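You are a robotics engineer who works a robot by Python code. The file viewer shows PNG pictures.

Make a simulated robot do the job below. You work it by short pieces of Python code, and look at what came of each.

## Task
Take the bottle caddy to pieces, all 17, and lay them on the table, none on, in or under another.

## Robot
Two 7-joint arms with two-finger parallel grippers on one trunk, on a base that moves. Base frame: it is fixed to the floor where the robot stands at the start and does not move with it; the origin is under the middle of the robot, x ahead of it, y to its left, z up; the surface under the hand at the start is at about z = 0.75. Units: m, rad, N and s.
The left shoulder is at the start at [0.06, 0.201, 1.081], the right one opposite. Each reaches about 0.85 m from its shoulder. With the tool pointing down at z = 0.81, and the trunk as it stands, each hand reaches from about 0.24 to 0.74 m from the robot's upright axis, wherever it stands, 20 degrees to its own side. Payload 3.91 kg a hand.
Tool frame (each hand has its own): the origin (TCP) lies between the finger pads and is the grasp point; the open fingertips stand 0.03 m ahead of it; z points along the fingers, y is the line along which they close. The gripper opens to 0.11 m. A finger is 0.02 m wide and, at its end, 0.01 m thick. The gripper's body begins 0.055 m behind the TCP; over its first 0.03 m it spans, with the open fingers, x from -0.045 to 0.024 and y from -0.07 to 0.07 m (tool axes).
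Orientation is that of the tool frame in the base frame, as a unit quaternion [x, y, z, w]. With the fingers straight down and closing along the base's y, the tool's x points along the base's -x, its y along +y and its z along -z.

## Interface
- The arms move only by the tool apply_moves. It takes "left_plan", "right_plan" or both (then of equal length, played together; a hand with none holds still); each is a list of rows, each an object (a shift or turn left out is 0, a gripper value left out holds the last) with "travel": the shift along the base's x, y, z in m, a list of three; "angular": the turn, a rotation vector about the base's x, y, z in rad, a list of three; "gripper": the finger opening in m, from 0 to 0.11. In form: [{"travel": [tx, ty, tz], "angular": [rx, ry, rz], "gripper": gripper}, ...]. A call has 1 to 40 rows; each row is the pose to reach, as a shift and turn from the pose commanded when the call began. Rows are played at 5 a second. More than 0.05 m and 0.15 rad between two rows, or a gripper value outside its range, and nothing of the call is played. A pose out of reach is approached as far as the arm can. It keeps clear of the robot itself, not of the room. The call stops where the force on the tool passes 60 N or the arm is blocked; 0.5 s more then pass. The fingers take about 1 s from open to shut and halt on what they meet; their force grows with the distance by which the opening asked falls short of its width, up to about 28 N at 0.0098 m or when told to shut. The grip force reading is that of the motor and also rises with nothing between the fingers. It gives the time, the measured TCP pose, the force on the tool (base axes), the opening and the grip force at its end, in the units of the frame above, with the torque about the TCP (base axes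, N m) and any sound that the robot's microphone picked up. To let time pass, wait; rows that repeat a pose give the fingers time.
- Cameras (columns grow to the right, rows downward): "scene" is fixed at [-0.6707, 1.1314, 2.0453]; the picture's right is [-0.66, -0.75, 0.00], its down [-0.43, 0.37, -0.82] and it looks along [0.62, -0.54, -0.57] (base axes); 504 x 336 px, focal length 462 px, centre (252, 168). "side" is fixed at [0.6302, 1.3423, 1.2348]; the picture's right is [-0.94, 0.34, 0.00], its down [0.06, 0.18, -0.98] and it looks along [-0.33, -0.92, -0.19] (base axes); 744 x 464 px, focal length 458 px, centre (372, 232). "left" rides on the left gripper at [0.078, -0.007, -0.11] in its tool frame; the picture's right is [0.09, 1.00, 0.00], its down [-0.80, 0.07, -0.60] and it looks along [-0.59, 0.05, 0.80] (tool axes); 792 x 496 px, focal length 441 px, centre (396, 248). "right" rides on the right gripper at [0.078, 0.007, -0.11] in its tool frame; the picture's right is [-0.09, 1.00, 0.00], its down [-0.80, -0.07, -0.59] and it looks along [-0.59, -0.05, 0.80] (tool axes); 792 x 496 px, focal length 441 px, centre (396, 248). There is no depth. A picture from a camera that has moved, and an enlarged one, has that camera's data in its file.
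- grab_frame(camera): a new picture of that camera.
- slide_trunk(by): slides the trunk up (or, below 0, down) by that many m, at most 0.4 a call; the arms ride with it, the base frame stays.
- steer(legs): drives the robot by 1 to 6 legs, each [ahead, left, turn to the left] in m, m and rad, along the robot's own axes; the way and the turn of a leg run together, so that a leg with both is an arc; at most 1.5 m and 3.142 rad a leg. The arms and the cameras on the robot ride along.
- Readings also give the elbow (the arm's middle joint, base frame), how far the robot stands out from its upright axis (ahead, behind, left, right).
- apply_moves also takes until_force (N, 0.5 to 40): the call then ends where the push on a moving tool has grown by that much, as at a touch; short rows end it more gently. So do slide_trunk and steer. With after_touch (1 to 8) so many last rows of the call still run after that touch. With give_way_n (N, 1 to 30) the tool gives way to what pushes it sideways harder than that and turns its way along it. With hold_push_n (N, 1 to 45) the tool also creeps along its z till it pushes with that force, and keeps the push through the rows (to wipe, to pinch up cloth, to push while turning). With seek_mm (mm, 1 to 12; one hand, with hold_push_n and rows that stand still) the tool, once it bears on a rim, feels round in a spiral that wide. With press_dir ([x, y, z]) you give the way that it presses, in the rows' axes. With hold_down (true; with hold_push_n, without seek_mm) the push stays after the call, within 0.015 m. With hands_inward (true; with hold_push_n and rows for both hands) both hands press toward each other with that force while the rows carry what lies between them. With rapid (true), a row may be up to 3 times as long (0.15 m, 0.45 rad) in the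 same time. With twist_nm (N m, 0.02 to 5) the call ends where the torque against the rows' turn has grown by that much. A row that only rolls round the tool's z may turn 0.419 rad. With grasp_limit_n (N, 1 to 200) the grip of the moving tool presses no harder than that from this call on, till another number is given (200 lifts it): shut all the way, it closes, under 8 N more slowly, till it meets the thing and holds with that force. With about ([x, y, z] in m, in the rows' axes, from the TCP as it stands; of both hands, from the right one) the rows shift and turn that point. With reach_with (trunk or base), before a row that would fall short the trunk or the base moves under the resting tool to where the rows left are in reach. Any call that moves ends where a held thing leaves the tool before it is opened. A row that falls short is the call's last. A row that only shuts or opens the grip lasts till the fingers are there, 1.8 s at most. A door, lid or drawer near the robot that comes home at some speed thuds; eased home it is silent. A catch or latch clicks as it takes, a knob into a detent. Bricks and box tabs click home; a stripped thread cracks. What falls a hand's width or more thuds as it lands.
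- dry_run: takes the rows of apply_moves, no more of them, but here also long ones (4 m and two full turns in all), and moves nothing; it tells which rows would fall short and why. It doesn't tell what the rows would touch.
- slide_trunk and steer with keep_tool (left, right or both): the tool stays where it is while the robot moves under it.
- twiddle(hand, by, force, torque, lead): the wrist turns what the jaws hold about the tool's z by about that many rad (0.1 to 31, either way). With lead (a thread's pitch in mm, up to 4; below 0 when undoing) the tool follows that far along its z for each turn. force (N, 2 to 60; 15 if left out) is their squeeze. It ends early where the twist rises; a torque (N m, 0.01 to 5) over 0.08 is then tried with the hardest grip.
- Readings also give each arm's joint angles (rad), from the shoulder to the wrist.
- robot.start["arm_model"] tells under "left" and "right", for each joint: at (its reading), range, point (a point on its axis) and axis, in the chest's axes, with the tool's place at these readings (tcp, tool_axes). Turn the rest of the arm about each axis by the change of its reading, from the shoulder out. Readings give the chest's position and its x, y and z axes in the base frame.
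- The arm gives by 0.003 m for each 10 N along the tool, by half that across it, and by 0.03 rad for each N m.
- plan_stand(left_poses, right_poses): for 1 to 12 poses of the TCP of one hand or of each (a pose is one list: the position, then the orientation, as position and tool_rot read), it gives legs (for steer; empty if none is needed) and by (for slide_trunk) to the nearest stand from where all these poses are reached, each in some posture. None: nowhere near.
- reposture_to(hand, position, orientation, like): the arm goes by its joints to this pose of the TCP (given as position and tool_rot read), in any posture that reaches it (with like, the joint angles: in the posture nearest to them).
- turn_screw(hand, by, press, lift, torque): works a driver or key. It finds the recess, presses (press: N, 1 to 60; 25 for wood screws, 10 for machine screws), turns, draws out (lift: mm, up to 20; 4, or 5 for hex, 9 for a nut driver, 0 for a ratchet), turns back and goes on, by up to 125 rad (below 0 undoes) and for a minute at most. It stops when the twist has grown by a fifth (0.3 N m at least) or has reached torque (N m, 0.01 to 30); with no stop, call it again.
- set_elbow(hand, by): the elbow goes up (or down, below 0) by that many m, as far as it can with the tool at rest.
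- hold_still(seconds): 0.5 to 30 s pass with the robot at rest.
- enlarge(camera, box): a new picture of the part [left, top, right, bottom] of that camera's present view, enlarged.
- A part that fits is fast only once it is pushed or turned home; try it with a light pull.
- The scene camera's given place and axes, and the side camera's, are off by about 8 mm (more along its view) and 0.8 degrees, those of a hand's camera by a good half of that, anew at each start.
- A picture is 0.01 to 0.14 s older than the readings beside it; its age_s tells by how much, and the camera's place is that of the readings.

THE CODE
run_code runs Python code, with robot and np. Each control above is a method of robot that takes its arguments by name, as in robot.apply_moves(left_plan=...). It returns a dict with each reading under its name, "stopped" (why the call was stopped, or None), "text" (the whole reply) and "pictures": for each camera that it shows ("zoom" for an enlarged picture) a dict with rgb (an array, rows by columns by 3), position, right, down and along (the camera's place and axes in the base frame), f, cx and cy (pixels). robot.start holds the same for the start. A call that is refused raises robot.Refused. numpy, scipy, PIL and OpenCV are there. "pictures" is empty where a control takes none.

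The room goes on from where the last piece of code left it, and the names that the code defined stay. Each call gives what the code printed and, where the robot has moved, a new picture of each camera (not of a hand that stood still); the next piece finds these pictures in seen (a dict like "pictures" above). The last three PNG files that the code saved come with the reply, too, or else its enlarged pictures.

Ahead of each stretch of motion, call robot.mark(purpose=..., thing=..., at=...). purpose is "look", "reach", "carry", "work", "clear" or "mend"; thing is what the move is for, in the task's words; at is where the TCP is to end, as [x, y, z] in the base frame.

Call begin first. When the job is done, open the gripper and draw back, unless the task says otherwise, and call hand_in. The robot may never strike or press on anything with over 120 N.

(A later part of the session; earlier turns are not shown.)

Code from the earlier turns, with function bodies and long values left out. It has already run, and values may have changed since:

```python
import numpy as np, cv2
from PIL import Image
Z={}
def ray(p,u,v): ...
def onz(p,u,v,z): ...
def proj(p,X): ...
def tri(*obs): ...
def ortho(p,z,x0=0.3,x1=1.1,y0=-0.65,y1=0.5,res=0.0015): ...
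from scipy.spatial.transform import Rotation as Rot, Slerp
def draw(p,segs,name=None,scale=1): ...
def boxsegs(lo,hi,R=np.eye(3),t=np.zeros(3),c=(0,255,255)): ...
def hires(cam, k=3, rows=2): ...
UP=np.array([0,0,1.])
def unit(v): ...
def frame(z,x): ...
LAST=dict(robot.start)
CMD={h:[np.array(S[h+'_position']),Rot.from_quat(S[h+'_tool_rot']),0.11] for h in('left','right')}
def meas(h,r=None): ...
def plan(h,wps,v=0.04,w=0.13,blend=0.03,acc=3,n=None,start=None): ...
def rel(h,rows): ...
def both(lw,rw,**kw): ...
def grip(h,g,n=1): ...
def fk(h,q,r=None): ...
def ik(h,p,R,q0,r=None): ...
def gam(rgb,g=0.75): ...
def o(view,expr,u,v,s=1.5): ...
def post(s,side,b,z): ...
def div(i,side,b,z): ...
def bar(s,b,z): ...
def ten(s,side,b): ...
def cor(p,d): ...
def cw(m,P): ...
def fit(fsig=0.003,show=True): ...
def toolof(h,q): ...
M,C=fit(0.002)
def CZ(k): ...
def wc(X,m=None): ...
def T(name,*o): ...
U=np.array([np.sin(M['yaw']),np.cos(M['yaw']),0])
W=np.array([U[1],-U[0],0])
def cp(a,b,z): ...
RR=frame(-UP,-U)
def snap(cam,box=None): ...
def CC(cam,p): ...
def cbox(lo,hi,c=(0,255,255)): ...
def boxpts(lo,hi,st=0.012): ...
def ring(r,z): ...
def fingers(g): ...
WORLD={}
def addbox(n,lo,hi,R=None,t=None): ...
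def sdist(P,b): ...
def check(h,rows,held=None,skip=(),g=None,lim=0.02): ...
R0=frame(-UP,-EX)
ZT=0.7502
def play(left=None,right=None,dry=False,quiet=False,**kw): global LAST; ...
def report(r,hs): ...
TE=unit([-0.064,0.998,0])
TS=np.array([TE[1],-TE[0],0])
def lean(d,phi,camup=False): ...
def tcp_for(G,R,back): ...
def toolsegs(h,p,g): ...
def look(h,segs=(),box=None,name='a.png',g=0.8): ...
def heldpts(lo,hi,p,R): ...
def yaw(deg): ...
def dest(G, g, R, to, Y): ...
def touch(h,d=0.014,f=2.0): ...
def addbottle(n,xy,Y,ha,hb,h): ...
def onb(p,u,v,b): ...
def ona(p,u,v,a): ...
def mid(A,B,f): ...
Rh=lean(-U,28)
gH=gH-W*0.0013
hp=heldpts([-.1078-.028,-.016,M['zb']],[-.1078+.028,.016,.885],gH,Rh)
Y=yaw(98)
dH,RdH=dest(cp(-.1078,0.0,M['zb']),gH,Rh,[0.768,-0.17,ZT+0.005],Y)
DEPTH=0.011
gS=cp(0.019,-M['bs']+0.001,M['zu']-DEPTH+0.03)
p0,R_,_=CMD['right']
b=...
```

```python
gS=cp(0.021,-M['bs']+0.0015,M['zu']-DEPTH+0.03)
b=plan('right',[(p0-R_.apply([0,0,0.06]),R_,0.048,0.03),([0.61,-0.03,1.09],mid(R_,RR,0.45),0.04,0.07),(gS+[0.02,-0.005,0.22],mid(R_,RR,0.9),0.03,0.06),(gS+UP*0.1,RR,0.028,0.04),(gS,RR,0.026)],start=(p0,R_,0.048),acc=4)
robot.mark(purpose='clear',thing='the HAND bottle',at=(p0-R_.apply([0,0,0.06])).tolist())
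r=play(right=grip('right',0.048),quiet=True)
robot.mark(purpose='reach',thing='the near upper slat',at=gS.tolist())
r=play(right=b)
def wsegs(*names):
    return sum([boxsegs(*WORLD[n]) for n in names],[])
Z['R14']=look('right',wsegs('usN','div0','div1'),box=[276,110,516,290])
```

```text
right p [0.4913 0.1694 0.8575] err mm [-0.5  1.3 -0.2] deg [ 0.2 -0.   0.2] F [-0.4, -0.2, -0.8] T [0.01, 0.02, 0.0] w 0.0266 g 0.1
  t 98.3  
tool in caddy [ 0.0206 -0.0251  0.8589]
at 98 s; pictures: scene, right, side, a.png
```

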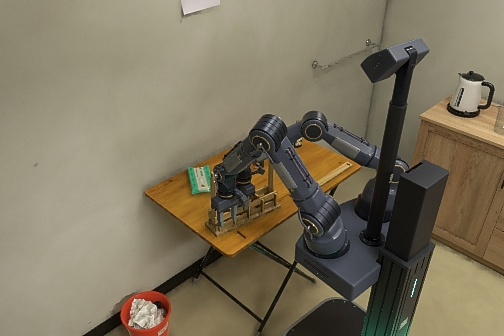

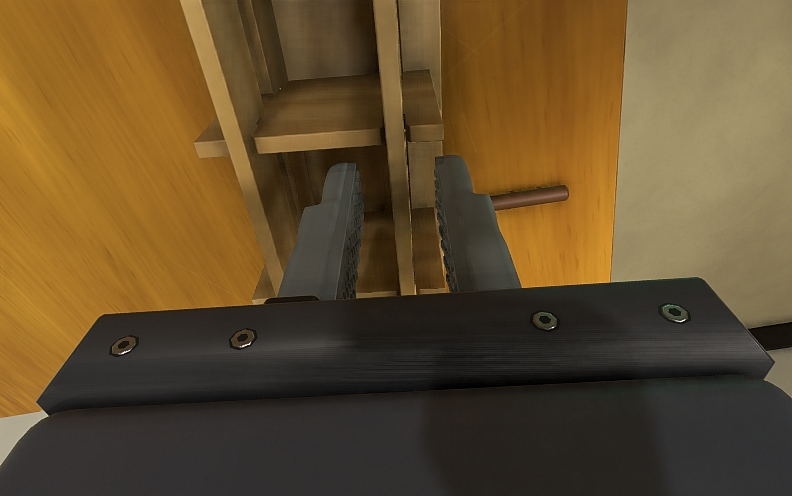

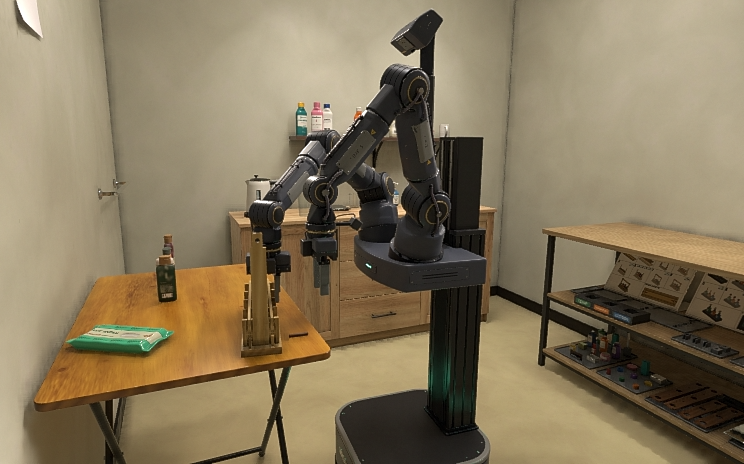

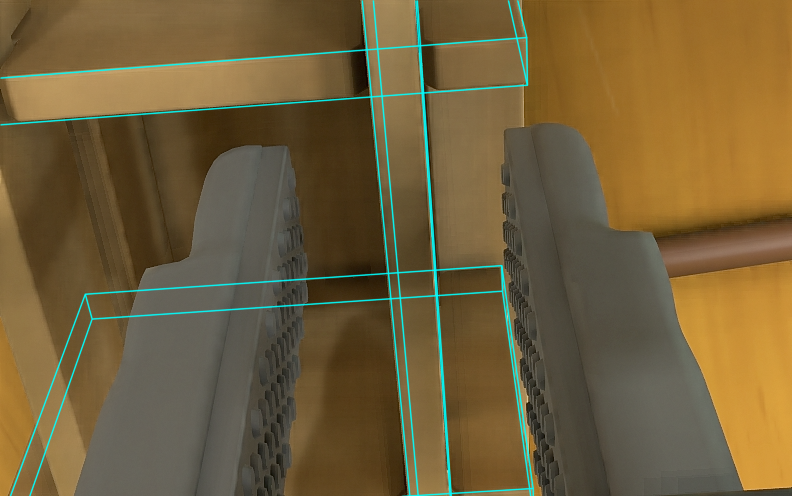

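```python
gS=gS-W*0.0006
r=play(right=[(gS,RR,0.016),(gS,RR,0.0)])
robot.mark(purpose='work',thing='the near upper slat, lifted out of its notches',at=(gS+UP*0.034).tolist())
r=play(right=plan('right',[(gS+UP*0.034,RR,0)],v=0.005,acc=2),until_force=5)
Z['s15']=snap('scene',[200,170,290,250])
```

```text
right p [0.4915 0.1678 0.8577] err mm [ 0.3 -0.3 -0. ] deg [0.2 0.2 0.2] F [-0.7, -0.3, 0.3] T [0.03, -0.02, 0.0] w 0.0052 g 28.4
  t 99.5  
  right p [0.49   0.1678 0.8911] err mm [-1.2 -0.3 -0.6] deg [0.2 0.2 0.2] F [-0.2, 0.1, -0.2] T [-0.01, 0.01, 0.02] w 0.0052 g 27.8
  t 101.5
at 102 s; pictures: scene, right, side, 133_zoom.png
```

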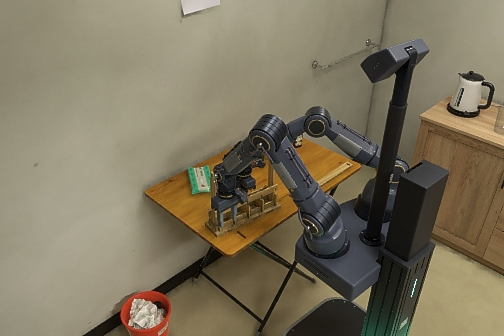

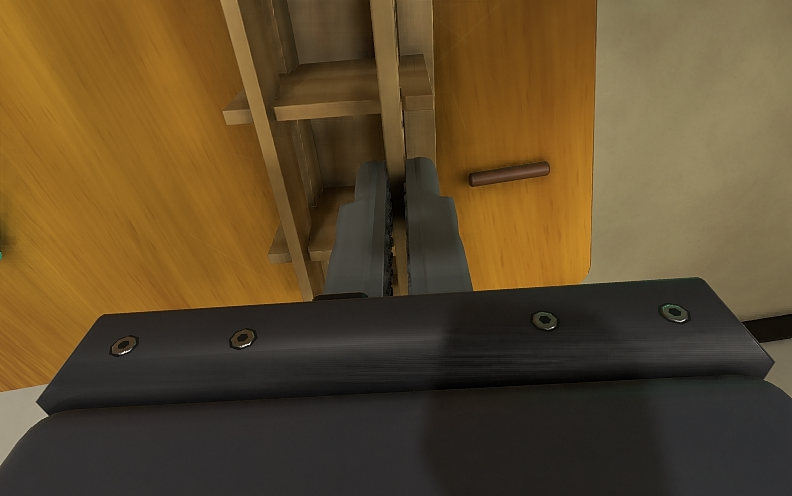

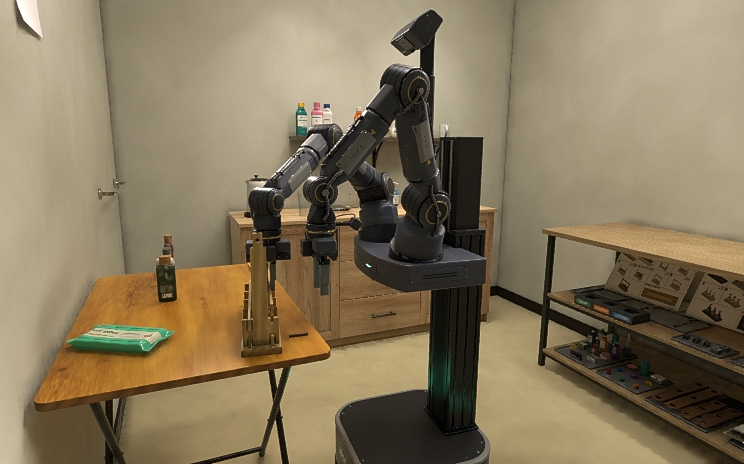

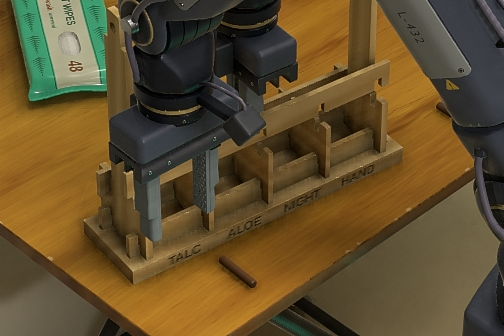

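```python
del WORLD['usN']
def slatpts(off,depth,H=0.0293): return boxpts([-0.16+off,-.0028,.03-depth],[0.16+off,.0028,.03-depth+H])
TH=42
Rs=frame(TS*np.sin(np.radians(TH))-UP*np.cos(np.radians(TH)),-TE)
def slatdest(xc,off,depth,H=0.0293,yc=-0.365,gap=0.005):
    e=np.array([xc,yc,ZT+gap])+TS*(H/2)
    c=[Rs.apply([off,sy*.0028,.03-depth+H]) for sy in(1,-1)];c=min(c,key=lambda v:v[2])
    return e-c
hp=slatpts(0.021,0.0105);dS=slatdest(0.682,0.021,0.0105)
p0=CMD['right'][0]
b=plan('right',[(p0+UP*0.015-W*0.08-U*0.015,RR,0,0.03),([0.395,-0.17,0.92],mid(RR,Rs,0.2),0,0.06),([0.57,-0.34,0.89],mid(RR,Rs,0.8),0,0.06),(dS+UP*0.04-TS*0.01,Rs,0,0.03),(dS,Rs,0)],v=0.035)
check('right',b,hp,g=.006,lim=0.04)
play(right=b,dry=True)
```

```text
right 25 rows; ik err 0.0002 margin 0.52 q [ 0.41  1.08  0.05  1.34 -0.5  -0.06 -1.67] [(('held', 'table'), 5, 24), (('held', 'footL'), 11, 0), (('held', 'div1'), 11, 0), (('held', 'div0'), 11, 0), (('held', 'footR'), 11, 0), (('held', 'div-1'), 11, 0), (('fing', 'table'), 12, 24), (('held', 'postL'), 15, 0), (('held', 'postR'), 15, 0), (('held', 'tenL'), 22, 0), (('held', 'tenR'), 22, 0), (('body', 'postR'), 23, 7.5), (('body', 'tenR'), 30, 7.5), (('fing', 'div0'), 31, 0)]
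25 rows; every row is in reach
at 102 s; pictures: scene, side
```

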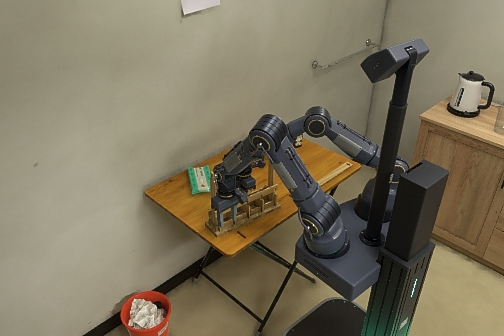

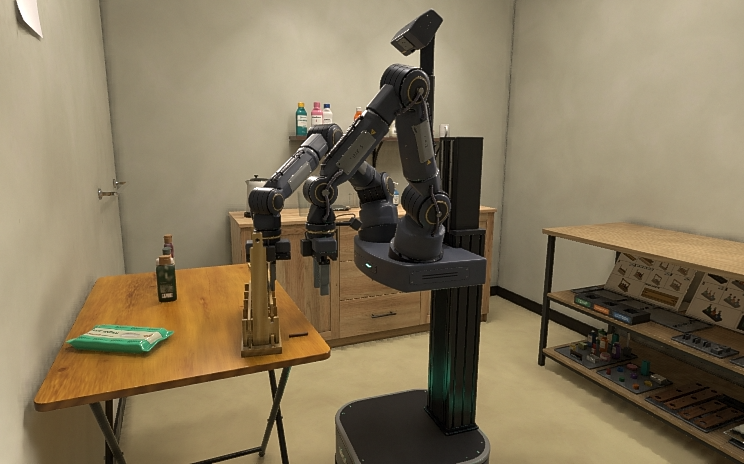

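```python
robot.mark(purpose='carry',thing='the near upper slat, to the table',at=dS.tolist())
r=play(right=b)
if not r['stopped']: r=touch('right',0.009,1.5)
print((CMD['right'][0]-dS)*1000,r['right_joint angles'])
Z['R16']=look('right',box=[246,0,546,300])
```

```text
right p [ 0.6659 -0.3469  0.7939] err mm [ 1.1 -1.8  0.6] deg [-0.2  0.5  0.2] F [0.3, -1.0, -0.8] T [0.02, -0.01, 0.01] w 0.0052 g 28.4
  t 107.6  
  right p [ 0.6654 -0.345   0.7888] err mm [0.6 0.1 0.3] deg [0.2 0.1 0.2] F [0.2, -0.2, 0.6] T [-0.06, -0.01, 0.01] w 0.0052 g 27.8
  t 109.1 ["stopped in row 4 (right hand): the force on the tool changed by as much as was asked; the commanded pose now lies on the row's line, as far along as the tool got"] STOP
[ 0.      0.     -4.8375] [0.422, 1.093, 0.051, 1.332, -0.562, -0.063, -1.614]
tool in caddy [-0.4728  0.1966  0.7878]
at 109 s; pictures: scene, right, side, a.png
```

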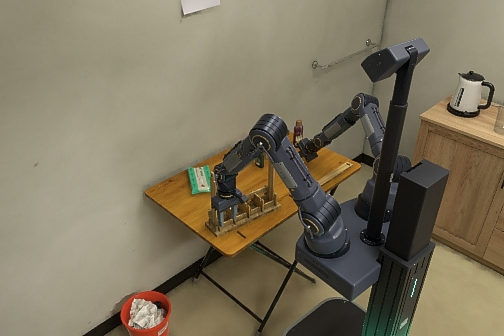

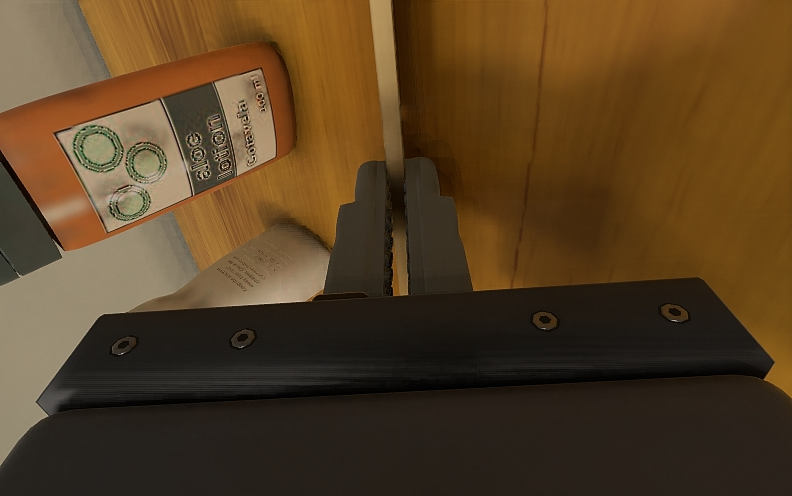

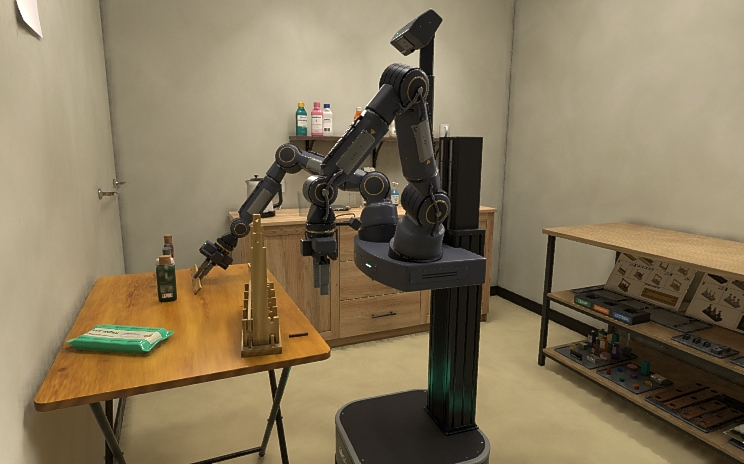

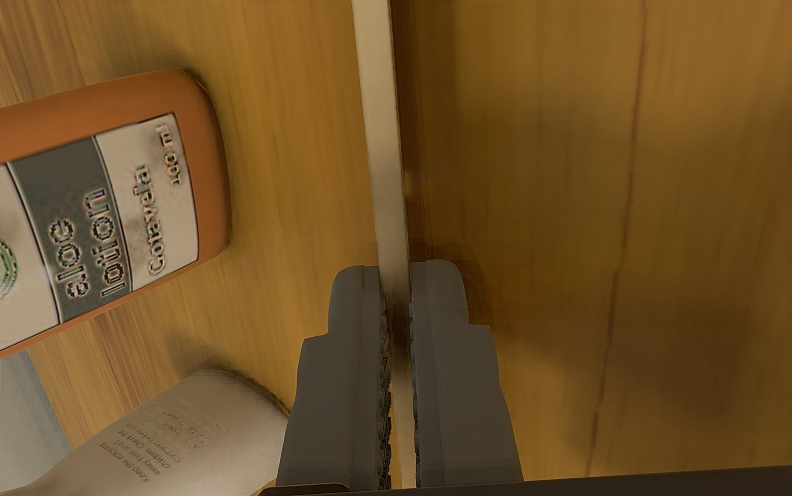

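```python
p0=CMD['right'][0]
robot.mark(purpose='clear',thing='the near upper slat, eased flat',at=(p0-TS*0.028).tolist())
b=grip('right',0.016)+plan('right',[(p0-TS*0.028,Rs,0.016)],v=0.006,acc=2,start=(p0,Rs,0.016))
r=play(right=b)
Z['R17']=look('right',box=[246,0,546,300])
```

```text
right p [ 0.6374 -0.3475  0.789 ] err mm [ 0.6 -0.6  0.5] deg [0.2 0.1 0.2] F [-0.3, 0.3, 0.2] T [-0.03, -0.04, -0.01] w 0.0158 g 0.0
  t 111.2  
tool in caddy [-0.4776  0.1696  0.7883]
at 111 s; pictures: scene, right, side, a.png
```

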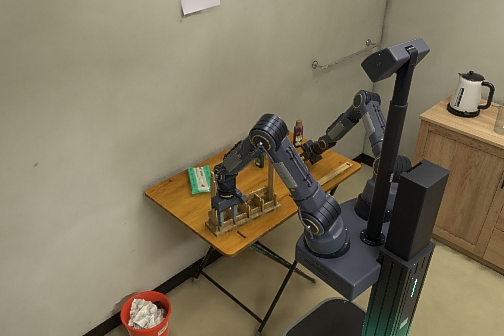

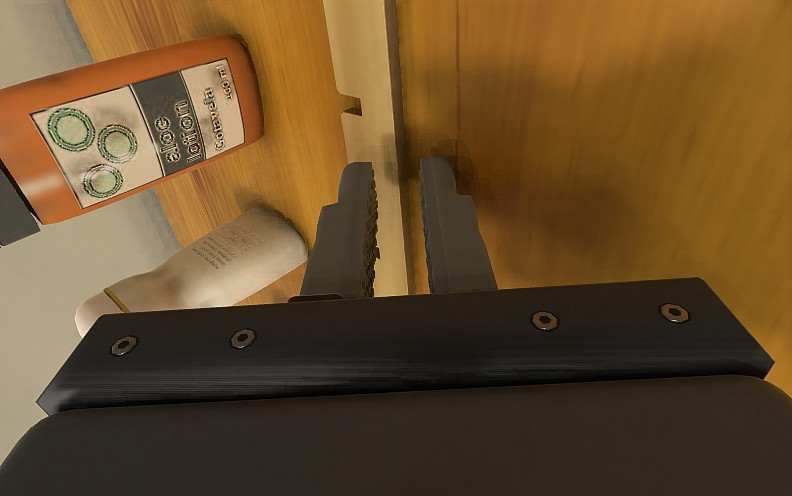

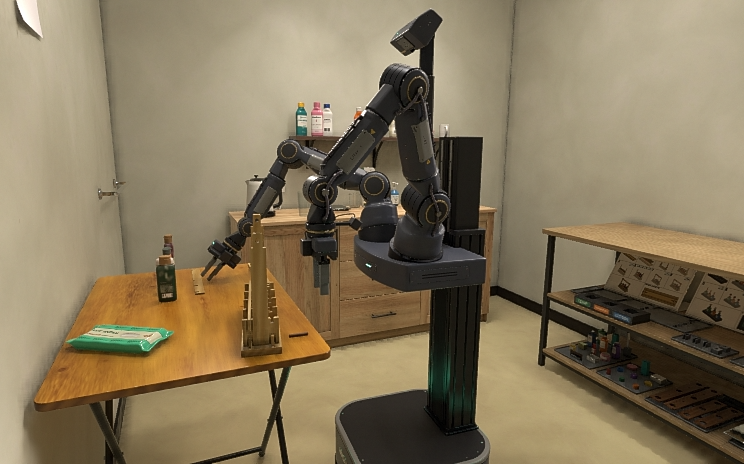

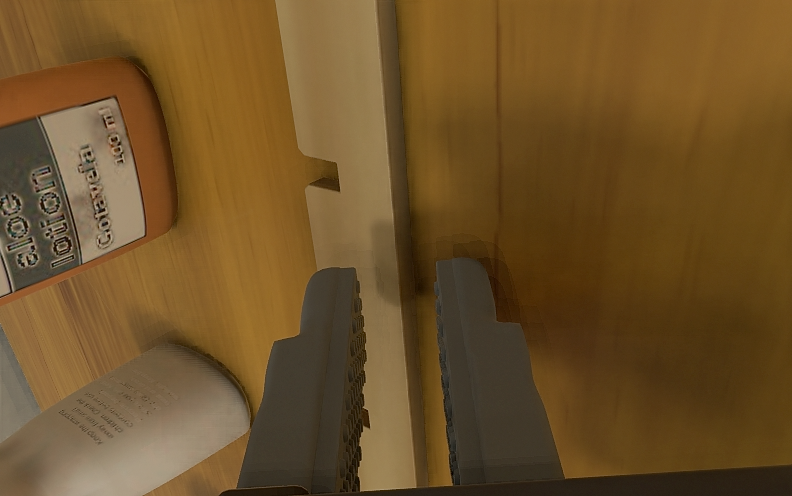

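```python
q=CC('right',Z['R17']);print([onz(q,u,v,ZT+.0057)[:2] for u,v in[(279,0),(315,268),(378,0),(397,268)]])
def addslat(n,xc,yc=-0.365): addbox(n,[-.015,-.16,ZT],[.015,.16,ZT+.006],np.stack([TS,TE,UP],1),[xc,yc,0])
addslat('slat1',0.68)
gS=cp(0.021,M['bs']+0.001,M['zu']-DEPTH+0.03)
p0=CMD['right'][0]
b=plan('right',[(p0+[-0.03,0.02,0.10],mid(Rs,RR,0.25),0.02,0.06),([0.585,-0.08,1.05],mid(Rs,RR,0.85),0.026,0.08),(gS+[0.02,-0.01,0.2],RR,0.028,0.07),(gS+UP*0.08,RR,0.028,0.04),(gS,RR,0.026)],acc=4)
check('right',b,lim=0.05)
```

```text
[array([ 0.6979, -0.4003]), array([ 0.6961, -0.3372]), array([ 0.6692, -0.4029]), array([ 0.6667, -0.347 ])]
right 24 rows; ik err 0.0002 margin 0.46 q [-0.64  1.46 -0.08  0.74 -0.22  1.16 -0.74] [(('fing', 'div0'), 8, 22.5), (('fing', 'usF'), 9, 22.5), (('fing', 'table'), 12, 0), (('fing', 'slat1'), 21, 0), (('fing', 'lsF'), 36, 23), (('fing', 'tenR'), 36, 13), (('fing', 'div1'), 38, 22.5), (('fing', 'postR'), 40, 13), (('fing', 'lsN'), 44, 23), (('body', 'table'), 49, 0)]
at 111 s; pictures: none, as the robot has not moved
```

```python
robot.mark(purpose='reach',thing='the far upper slat',at=gS.tolist())
r=play(right=b)
Z['R18']=look('right',wsegs('usF','div0','div1'),box=[276,110,516,290])
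```

```text
right p [0.5432 0.1622 0.857 ] err mm [ 0.3 -1.  -0.7] deg [-0.2  0.  -0. ] F [0.2, 0.5, -0.2] T [-0.01, 0.0, 0.02] w 0.0261 g 0.0
  t 118.0  
tool in caddy [0.0204 0.0265 0.8563]
at 118 s; pictures: scene, right, side, a.png
```

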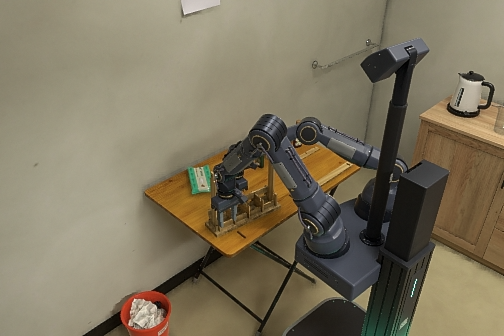

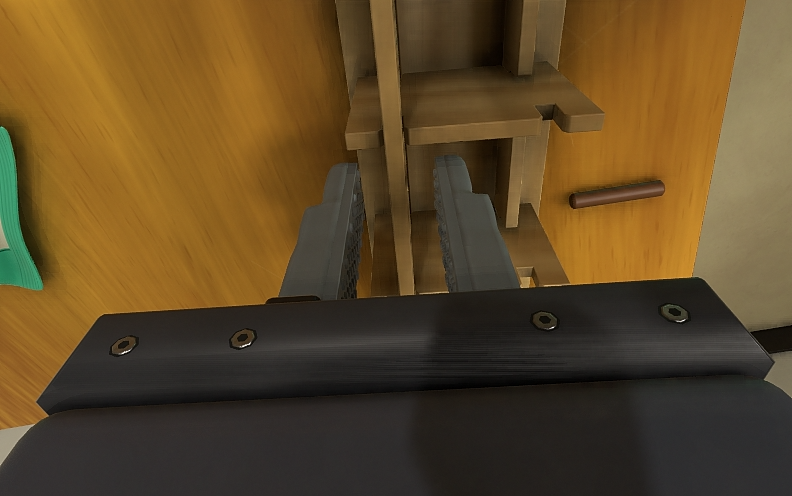

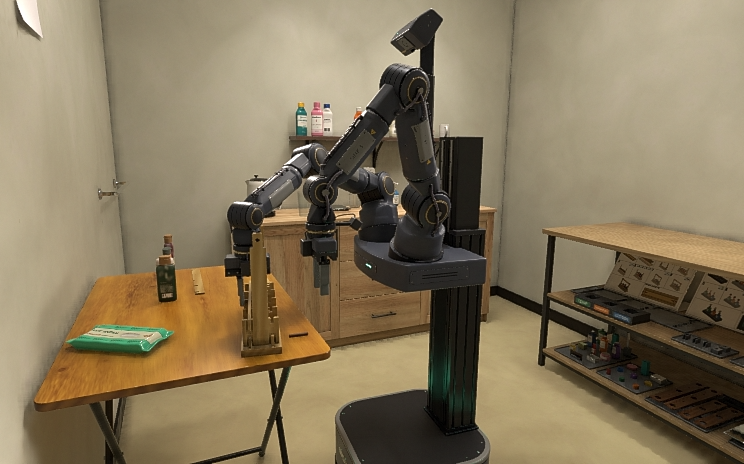

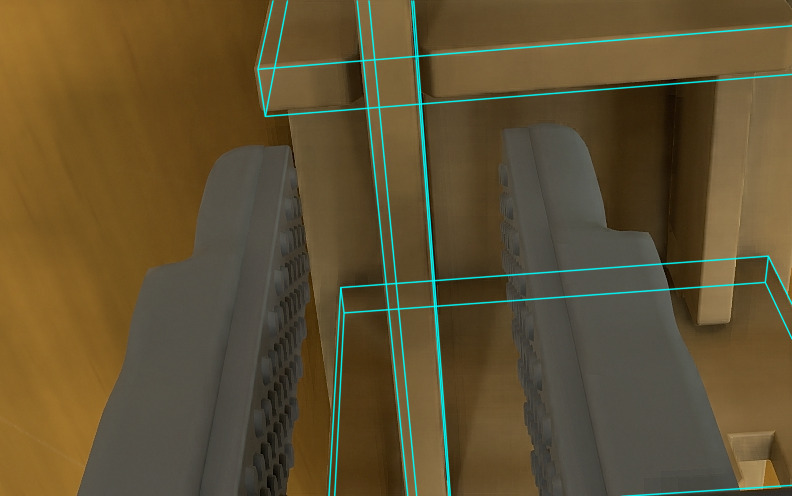

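```python
gS=gS+UP*0.0005
r=play(right=[(gS,RR,0.016),(gS,RR,0.0)])
robot.mark(purpose='work',thing='the far upper slat, lifted out of its notches',at=(gS+UP*0.034).tolist())
r=play(right=plan('right',[(gS+UP*0.034,RR,0)],v=0.005,acc=2),until_force=5)
del WORLD['usF']
hp=slatpts(0.021,0.011);dS=slatdest(0.632,0.021,0.011)
p0=CMD['right'][0]
b=plan('right',[(p0+UP*0.07+W*0.075-U*0.01,RR,0,0.03),([0.605,-0.16,0.97],mid(RR,Rs,0.1),0,0.06),(dS+UP*0.07-TS*0.01,Rs,0,0.05),(dS,Rs,0)],v=0.035)
check('right',b,hp,g=.006,lim=0.05)
if not r['stopped']: play(right=b,dry=True)
```

```text
right p [0.5433 0.1618 0.8572] err mm [ 0.4 -1.4 -1. ] deg [-0.2  0.1 -0. ] F [0.7, 0.1, 0.4] T [0.08, 0.0, -0.01] w 0.005 g 27.4
  t 119.1  
  right p [0.5414 0.1628 0.8909] err mm [-1.5 -0.4 -1.3] deg [-0.2  0.1 -0. ] F [0.3, 0.2, -0.6] T [0.05, -0.01, -0.02] w 0.005 g 28.5
  t 121.1  
right 22 rows; ik err 0.0118 margin 0.03 q [ 0.38  1.   -0.07  1.55 -0.57 -0.22 -1.56] [(('held', 'table'), 5, 21), (('fing', 'table'), 11, 21), (('held', 'slat1'), 14, 21), (('held', 'postL'), 14, 0), (('held', 'postR'), 14, 0), (('held', 'footL'), 18, 0), (('held', 'footR'), 18, 0), (('held', 'div1'), 18, 0), (('held', 'div0'), 18, 0), (('held', 'div-1'), 18, 0), (('held', 'tenL'), 21, 0), (('held', 'tenR'), 21, 0), (('fing', 'slat1'), 30, 21), (('body', 'postR'), 33, 6.5), (('body', 'tenR'), 36, 6.5), (('fing', 'div0'), 37, 0), (('body', 'table'), 43, 21)]
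22 rows; every row is in reach
at 121 s; pictures: scene, right, side
```

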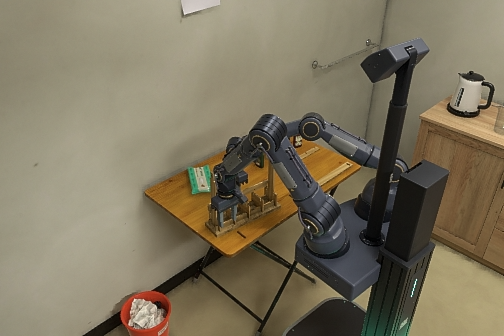

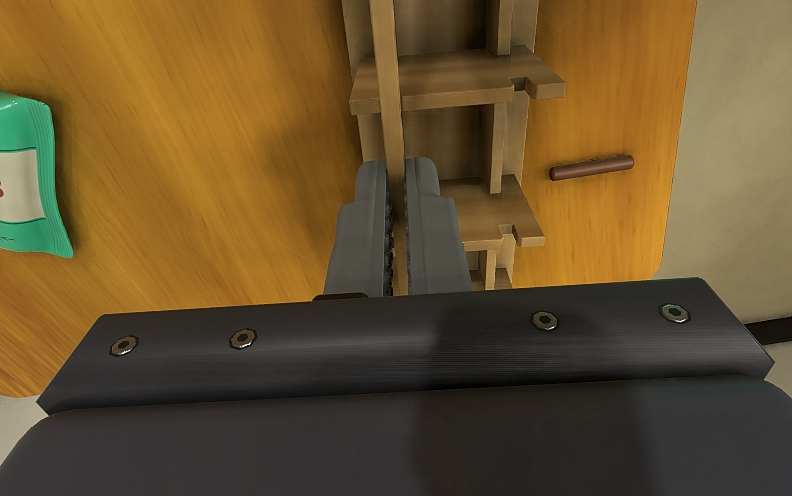

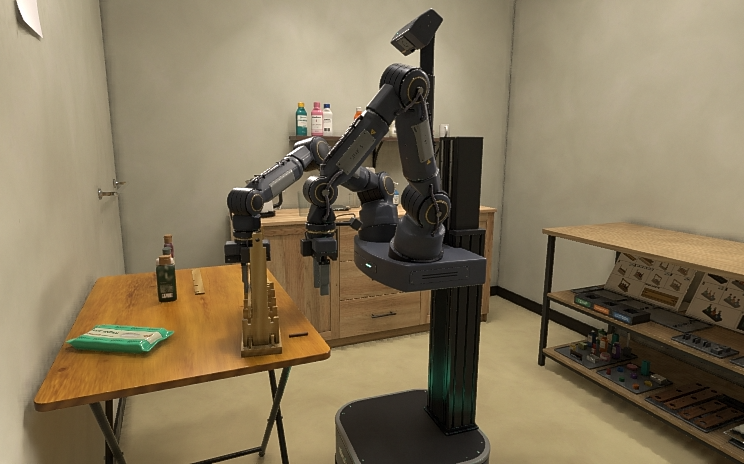

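```python
b=plan('right',[(cp(-0.005,0.068,0.935),RR,0,0.02),(cp(-0.09,0.108,0.965),RR,0,0.03),([0.60,-0.16,0.97],mid(RR,Rs,0.1),0,0.06),(dS+UP*0.07-TS*0.01,Rs,0,0.05),(dS,Rs,0)],v=0.035)
check('right',b,hp,g=.006,lim=0.04,skip=('div0','div1','div-1','footL','footR'))
robot.mark(purpose='carry',thing='the far upper slat, to the table',at=dS.tolist())
r=play(right=b)
def easeflat(name):
    r=touch('right',0.009,1.5)
    dz=(CMD['right'][0]-dS)[2]*1000;print('dz',dz)
    if r['stopped'] and dz<-2.5:
        p0=CMD['right'][0]
        robot.mark(purpose='clear',thing=name+', eased flat',at=(p0-TS*0.028).tolist())
        r=play(right=grip('right',0.016)+plan('right',[(p0-TS*0.028,Rs,0.016)],v=0.006,acc=2,start=(p0,Rs,0.016)))
    return r
if not r['stopped']: r=easeflat('the far upper slat')
```

```text
right 21 rows; ik err 0.0002 margin 0.60 q [ 0.38  1.   -0.07  1.55 -0.58 -0.22 -1.55] [(('held', 'table'), 5, 20), (('fing', 'table'), 11, 20), (('held', 'postL'), 13, 0), (('held', 'postR'), 13, 0), (('held', 'slat1'), 14, 20), (('held', 'tenL'), 20, 0), (('held', 'tenR'), 20, 0), (('fing', 'slat1'), 30, 20), (('body', 'postR'), 33, 5.5), (('body', 'tenR'), 36, 5.5)]
  right p [ 0.614  -0.3464  0.79  ] err mm [-1.1 -1.4 -3. ] deg [ 0.   0.2 -0.1] F [-0.9, 0.0, -0.8] T [0.01, 0.04, -0.01] w 0.005 g 27.7
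  t 126.1  
  right p [ 0.6152 -0.3461  0.7867] err mm [ 0.1 -1.1 -1.4] deg [-0.1  0.2 -0.2] F [0.4, 0.9, 0.3] T [-0.02, 0.04, -0.02] w 0.005 g 28.7
  t 127.3 ["stopped in row 4 (right hand): the force on the tool changed by as much as was asked; the commanded pose now lies on the row's line, as far along as the tool got"] STOP
dz -4.83750000000005
  right p [ 0.5855 -0.3479  0.7884] err mm [-1.7 -1.1  0.3] deg [-0.1  0.2 -0.2] F [0.1, -0.3, 0.1] T [0.0, -0.02, 0.02] w 0.0159 g 0.1
  t 129.6
at 130 s; pictures: scene, right, side
```

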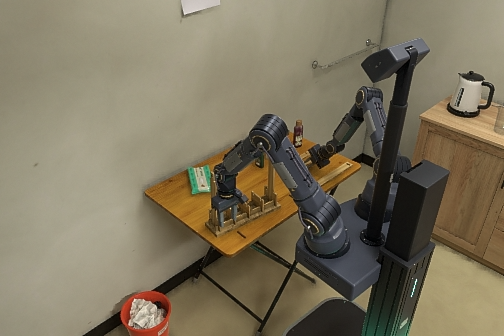

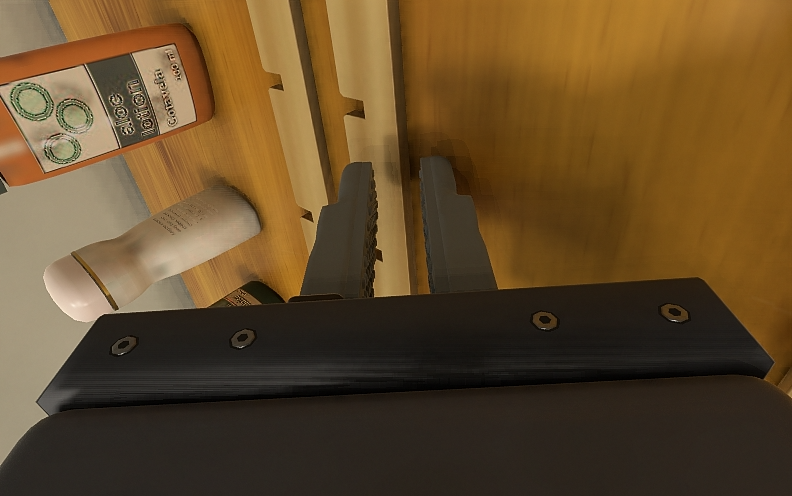

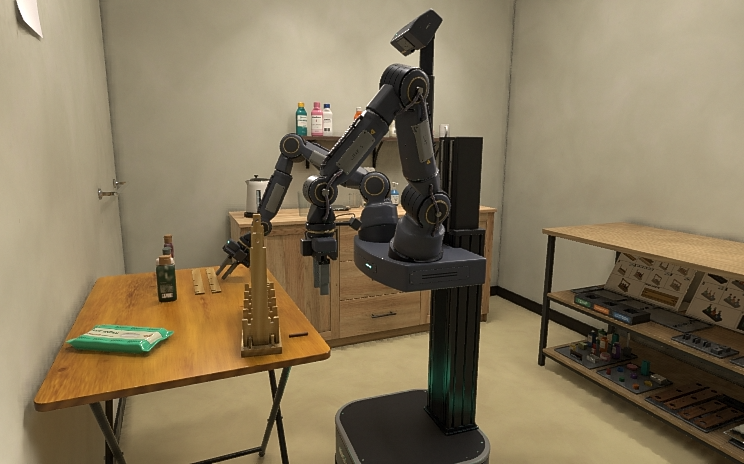

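```python
addslat('slat2',0.632)
def platepick(a,d,t,zc,phi=60,p=0.001,b=0.0):
    R=lean(d,phi,True);corner=cp(a,b,zc)+d*(t/2+p);return corner-R.apply([0.01,0,0.03]),R,corner
def plateplace(R,d,f,to,gap):
    Q=Rot.from_matrix(np.stack([-UP,-f,np.cross(-UP,-f)],1)@np.stack([d,UP,np.cross(d,UP)],1).T);Rp=Q*R
    return np.array([to[0],to[1],ZT+gap])-Rp.apply([0.01,0,0.03]),Rp
def postpts(s,g,R):
    a=s*M['Ap'];return np.vstack([heldpts([a-.0038,-M['Wc'],.762],[a+.0038,M['Wc'],M['zc']],g,R),heldpts([a-.0038,-M['Ws'],M['zc']],[a+.0038,M['Ws'],M['zt']],g,R)])
gPR,RPR,_=platepick(-M['Ap']-.0003,U,M['tp'],0.888,b=0.001);gPL,RPL,_=platepick(M['Ap']+.0003,-U,M['tp'],0.888,b=0.001)
pr=CMD['right'][0];pl_=CMD['left'][0]
rw=[(pr+[-0.03,0.02,0.10],mid(Rs,RPR,0.12),0.025,0.05),([0.52,-0.21,0.97],mid(Rs,RPR,0.7),0.05,0.06),(gPR-U*0.07+UP*0.03,RPR,0.062,0.04),(gPR,RPR,0.06)]
lw=[([0.43,0.42,0.96],mid(R0,RPL,0.5),0.055,0.06),(gPL+U*0.08+UP*0.03,RPL,0.062,0.04),(gPL,RPL,0.06)]
pl=both(lw,rw,acc=4)
check('left',pl['left'],lim=0.04);check('right',pl['right'],lim=0.04)
print(np.degrees((RPR*Rs.inv()).magnitude()),np.degrees((RPL*R0.inv()).magnitude()))
play(dry=True,**pl)
```

```text
left 26 rows; ik err 0.0002 margin 0.13 q [ 0.49  1.07 -0.14  0.98  0.63  1.62  0.76] [(('fing', 'postL'), 11, 25), (('fing', 'tenL'), 18, 25), (('fing', 'footL'), 37, 25)]
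right 26 rows; ik err 0.0002 margin 0.60 q [ 0.2   0.96  0.18  1.7  -2.2  -0.7  -2.39] [(('fing', 'postR'), 11, 25), (('fing', 'table'), 12, 0), (('fing', 'tenR'), 18, 25), (('fing', 'slat2'), 21, 0), (('fing', 'footR'), 37, 25)]
151.87075763786788 100.28413126138852
26 rows; every row is in reach
at 130 s; pictures: scene, side
```

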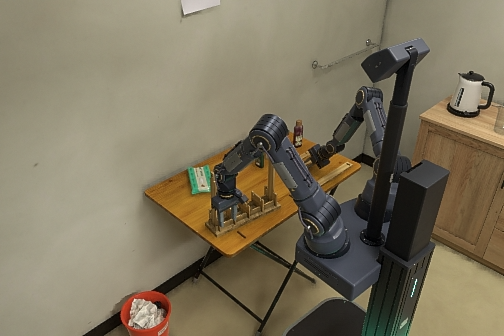

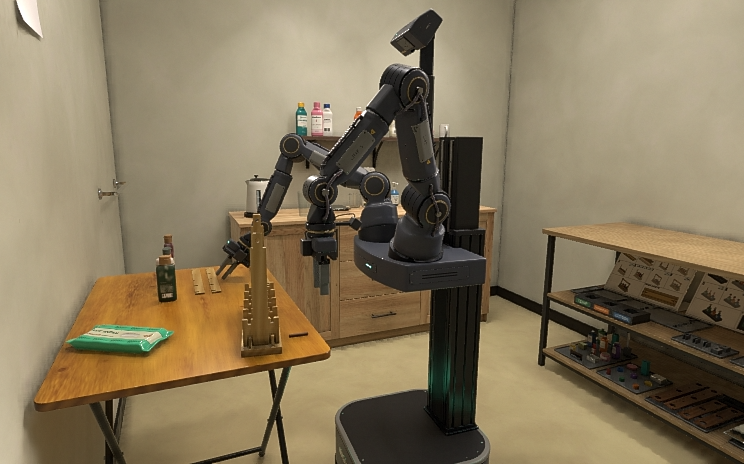

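```python
rw=[(pr+[-0.03,0.02,0.09],frame([0.25,0,-1],[-0.6,-0.8,0]),0.025,0.05),([0.53,-0.21,0.94],frame([0.0,0.25,-1],[-1,0,0]),0.045,0.08),(gPR-U*0.07+UP*0.03,RPR,0.062,0.04),(gPR,RPR,0.06)]
pl=both(lw,rw,acc=4,w=0.14)
check('left',pl['left'],lim=0.04);check('right',pl['right'],lim=0.04)
def qtrack(h,rows,q=None,every=3):
    q=np.array(LAST[h+'_joint angles']) if q is None else q
    for i,(p,R,g) in enumerate(rows):
        q,e,pts=ik(h,p,R,q)
        if every and (i%every==0 or i==len(rows)-1): print(i,np.round(q,2),round(e,4),np.round(pts[3],2))
    return q
qr=qtrack('right',pl['right']);ql=qtrack('left',pl['left'],every=0)
dPR,RdPR=plateplace(RPR,U,TS,[0.685,-0.08],0.005);dPL,RdPL=plateplace(RPL,-U,TS,[0.77,0.305],0.005)
cr=[([0.53,-0.06,1.01],mid(RPR,RdPR,0.35),0,0.06),([0.64,-0.08,0.95],mid(RPR,RdPR,0.9),0,0.05),(dPR+UP*0.05,RdPR,0,0.04),(dPR,RdPR,0)]
cl=[([0.59,0.34,1.01],mid(RPL,RdPL,0.35),0,0.06),([0.72,0.31,0.95],mid(RPL,RdPL,0.9),0,0.05),(dPL+UP*0.05,RdPL,0,0.04),(dPL,RdPL,0)]
qtrack('right',plan('right',cr,start=(gPR+UP*0.045,RPR,0)),qr,4);qtrack('left',plan('left',cl,start=(gPL+UP*0.045,RPL,0)),ql,4)
```

```text
left 31 rows; ik err 0.0002 margin 0.13 q [ 0.49  1.07 -0.14  0.98  0.63  1.62  0.76] [(('fing', 'postL'), 11, 30), (('fing', 'tenL'), 18, 30), (('fing', 'footL'), 37, 30)]
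right 31 rows; ik err 0.0002 margin 0.81 q [-0.13  0.97 -0.27  1.7   1.3   0.97  0.57] [(('fing', 'table'), 7, 0), (('fing', 'postR'), 11, 30), (('fing', 'slat2'), 18, 0), (('fing', 'tenR'), 18, 30), (('fing', 'footR'), 37, 30), (('body', 'bar'), 39, 0)]
0 [ 0.38  0.96 -0.09  1.66 -0.49 -0.27 -1.62] 0.0002 [ 0.32 -0.37  1.23]
3 [ 0.22  0.86 -0.19  1.67 -0.26 -0.   -1.48] 0.0 [ 0.31 -0.33  1.27]
6 [ 0.04  0.78 -0.33  1.59 -0.08  0.42 -1.23] 0.0 [ 0.3  -0.29  1.3 ]
9 [-0.1   0.77 -0.43  1.53  0.06  0.68 -0.88] 0.0 [ 0.3  -0.26  1.32]
12 [-0.21  0.77 -0.49  1.51  0.19  0.87 -0.53] 0.0 [ 0.29 -0.24  1.33]
15 [-0.24  0.78 -0.51  1.47  0.35  1.02 -0.21] 0.0 [ 0.29 -0.23  1.33]
18 [-0.2   0.83 -0.49  1.44  0.52  1.15  0.04] 0.0 [ 0.31 -0.23  1.31]
21 [-0.15  0.85 -0.47  1.48  0.71  1.2   0.28] 0.0 [ 0.31 -0.24  1.3 ]
24 [-0.11  0.86 -0.43  1.58  0.93  1.18  0.47] 0.0 [ 0.32 -0.25  1.3 ]
27 [-0.09  0.88 -0.36  1.72  1.2   1.08  0.59] 0.0 [ 0.32 -0.25  1.29]
30 [-0.14  0.98 -0.29  1.7   1.31  0.98  0.57] 0.0001 [ 0.34 -0.23  1.27]
0 [-0.21  0.86 -0.33  1.72  1.23  1.    0.68] 0.0 [ 0.31 -0.23  1.31]
4 [-0.36  0.77 -0.45  1.58  0.89  1.03  0.7 ] 0.0 [ 0.28 -0.21  1.34]
8 [-0.47  0.79 -0.53  1.44  0.62  1.01  0.58] 0.0 [ 0.27 -0.18  1.34]
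12 [-0.53  0.89 -0.56  1.35  0.42  0.84  0.36] 0.0 [ 0.29 -0.15  1.33]
16 [-0.56  1.02 -0.58  1.33  0.26  0.54  0.13] 0.0 [ 0.31 -0.12  1.3 ]
20 [-0.42  1.33 -0.53  1.19  0.23  0.24  0.02] 0.0 [ 0.36 -0.1   1.2 ]
21 [-0.41  1.36 -0.52  1.18  0.24  0.22  0.02] 0.0002 [ 0.36 -0.1   1.19]
0 [ 0.45  0.98 -0.15  0.99  0.62  1.66  0.79] 0.0 [0.31 0.38 1.22]
4 [ 0.33  0.93 -0.18  0.8   0.41  1.67  0.62] 0.0 [0.32 0.35 1.24]
8 [ 0.2   0.95 -0.22  0.73  0.22  1.46  0.36] 0.0 [0.33 0.32 1.25]
12 [ 0.09  0.99 -0.25  0.8   0.06  1.07  0.11] 0.0 [0.34 0.29 1.25]
16 [ 0.09  1.22 -0.26  0.75 -0.04  0.63 -0.07] 0.0 [0.38 0.27 1.18]
19 [ 0.14  1.41 -0.25  0.62 -0.05  0.54 -0.11] 0.0 [0.39 0.26 1.12]
at 130 s; pictures: none, as the robot has not moved
```

```python
robot.mark(purpose='reach',thing='the two end posts',at=gPR.tolist())
r=play(**pl)
def look2(sl,sr,bl=None,br=None,g=0.8):
    out=[];ims=[]
    for h,s,bx in(('left',sl,bl or [256,40,556,300]),('right',sr,br or [246,30,546,290])):
        p=snap(h,bx);q=CC(h,p);q['rgb']=gam(p['rgb'],g);ims.append(draw(q,list(s)));out.append(p);print(h,'tool in caddy',wc(toolof(h,p)[0]),'cmd',wc(CMD[h][0]))
    Image.fromarray(np.hstack(ims)).save('a.png');return out
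Z['L20'],Z['R20']=look2(wsegs('postL','footL'),wsegs('postR','footR'))
```

```text
left p [0.5312 0.3153 0.8943] err mm [-0.2  0.  -0. ] deg [-0.1  0.1 -0.4] F [0.3, 0.0, 0.8] T [0.0, -0.01, 0.0] w 0.0613 g 0.1
  right p [ 0.4975 -0.0268  0.8953] err mm [-1.3 -1.   1. ] deg [-0.3 -0.1 -0.1] F [0.1, 0.5, -0.5] T [0.0, -0.01, 0.0] w 0.061 g 0.0
  t 136.8  
left tool in caddy [0.1714 0.0019 0.8932] cmd [0.1713 0.001  0.8943]
right tool in caddy [-0.1718  0.0004  0.8946] cmd [-0.1713  0.001   0.8943]
at 137 s; pictures: scene, right, left, side, a.png
```

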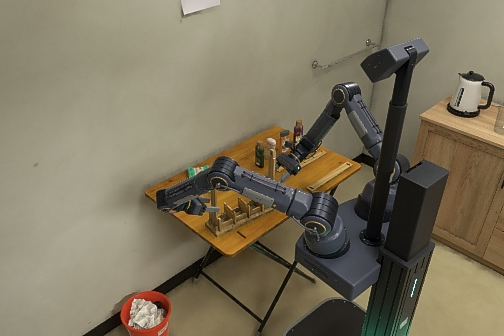

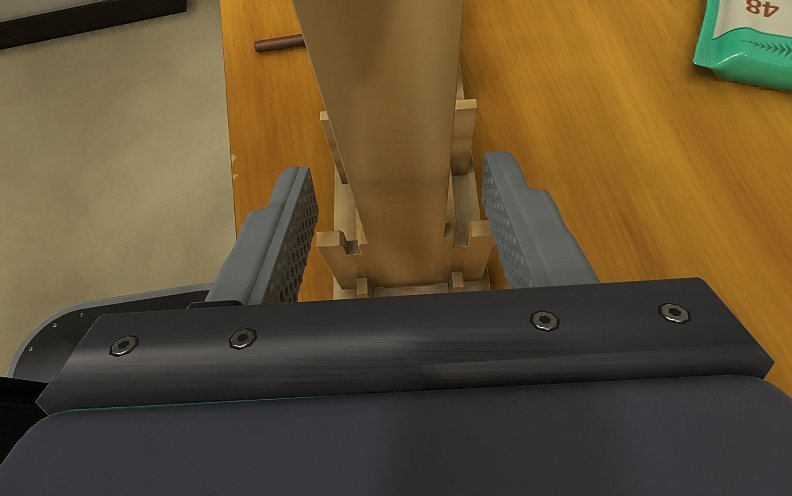

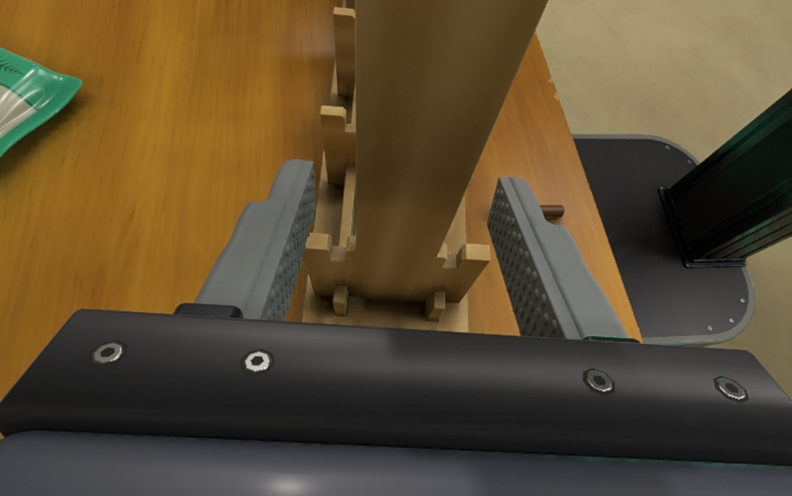

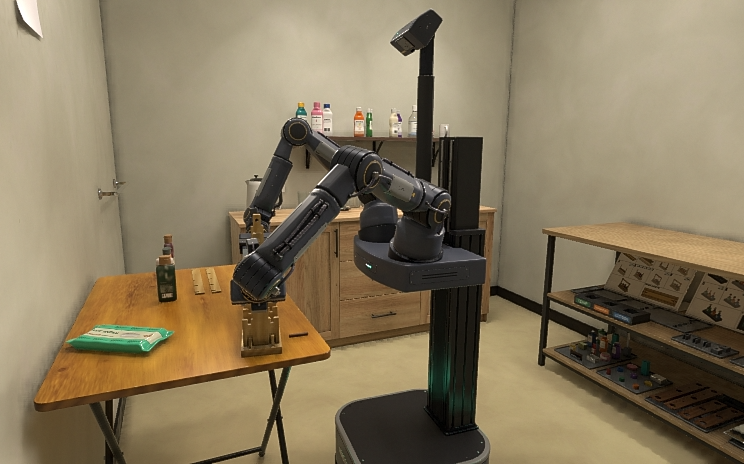

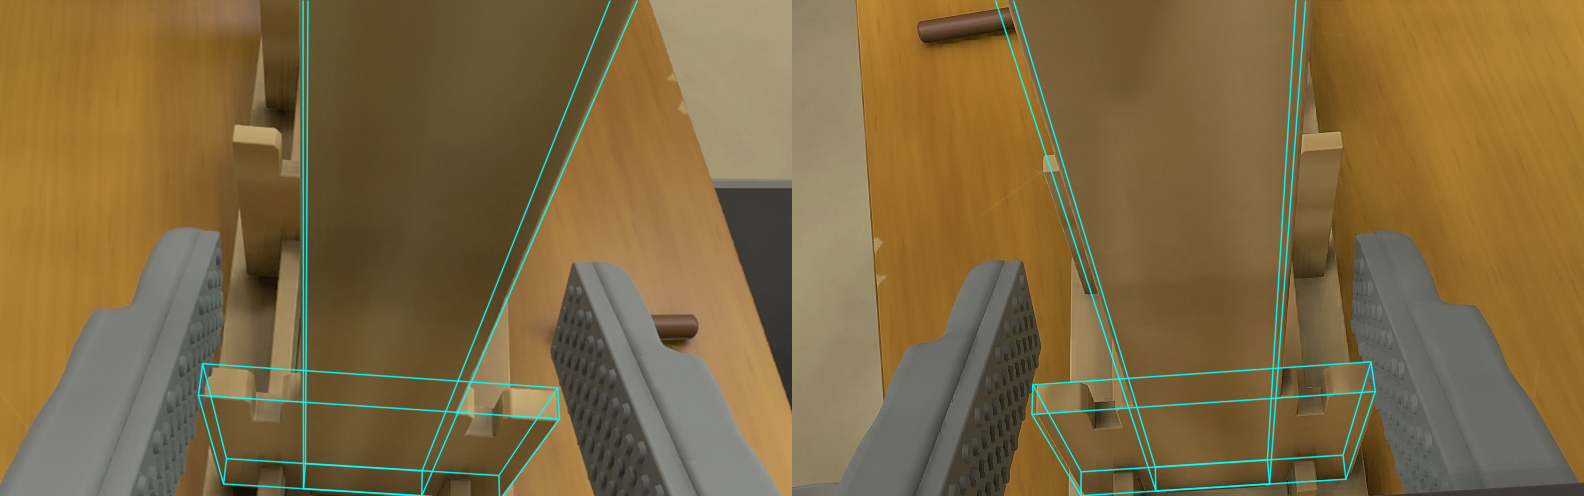

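```python
gPL=gPL-W*0.002;gPR=gPR+W*0.0005+U*0.0005
r=play(left=[(gPL,RPL,0.048),(gPL,RPL,0.0)],right=[(gPR,RPR,0.048),(gPR,RPR,0.0)])
Z['L21'],Z['R21']=look2(wsegs('postL','footL'),wsegs('postR','footR'))
if min(r['left_grip_width'],r['right_grip_width'])>0.032:
    robot.mark(purpose='work',thing='the two end posts, lifted out of the base',at=(gPR+UP*0.045).tolist())
    r=play(**both([(gPL+UP*0.045,RPL,0)],[(gPR+UP*0.045,RPR,0)],v=0.005,acc=2),until_force=5)
    Z['L22']=snap('left',[256,40,556,300]);Z['R22']=snap('right',[246,30,546,290])
    Image.fromarray(np.hstack([gam(Z['L22']['rgb']),gam(Z['R22']['rgb'])])).save('b.png')
```

```text
left p [0.5301 0.316  0.8946] err mm [0.7 0.5 0.3] deg [-0.1  0.2  0.2] F [-0.4, 1.8, 0.7] T [0.0, -0.06, 0.0] w 0.035 g 28.4
  right p [ 0.4976 -0.0263  0.8944] err mm [-1.7 -1.   0.1] deg [-0.2 -0.   0. ] F [-1.5, -1.0, -0.5] T [0.0, 0.06, 0.02] w 0.0349 g 28.0
  t 138.2  
left tool in caddy [ 0.1723 -0.0008  0.8951] cmd [ 0.1713 -0.001   0.8943]
right tool in caddy [-0.1716  0.0008  0.8944] cmd [-0.1708  0.0015  0.8943]
  left p [0.5314 0.3159 0.9398] err mm [2.  0.4 0.5] deg [0.1 0.1 0.2] F [1.1, -0.6, -3.4] T [0.07, 0.03, 0.13] w 0.035 g 28.3
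  right p [ 0.4971 -0.0265  0.9388] err mm [-2.2 -1.2 -0.5] deg [-0.3 -0.1 -0.1] F [-0.4, 1.7, -2.5] T [-0.05, -0.08, -0.06] w 0.0349 g 27.5
  t 141.0
at 141 s; pictures: scene, right, left, side, a.png, b.png
```

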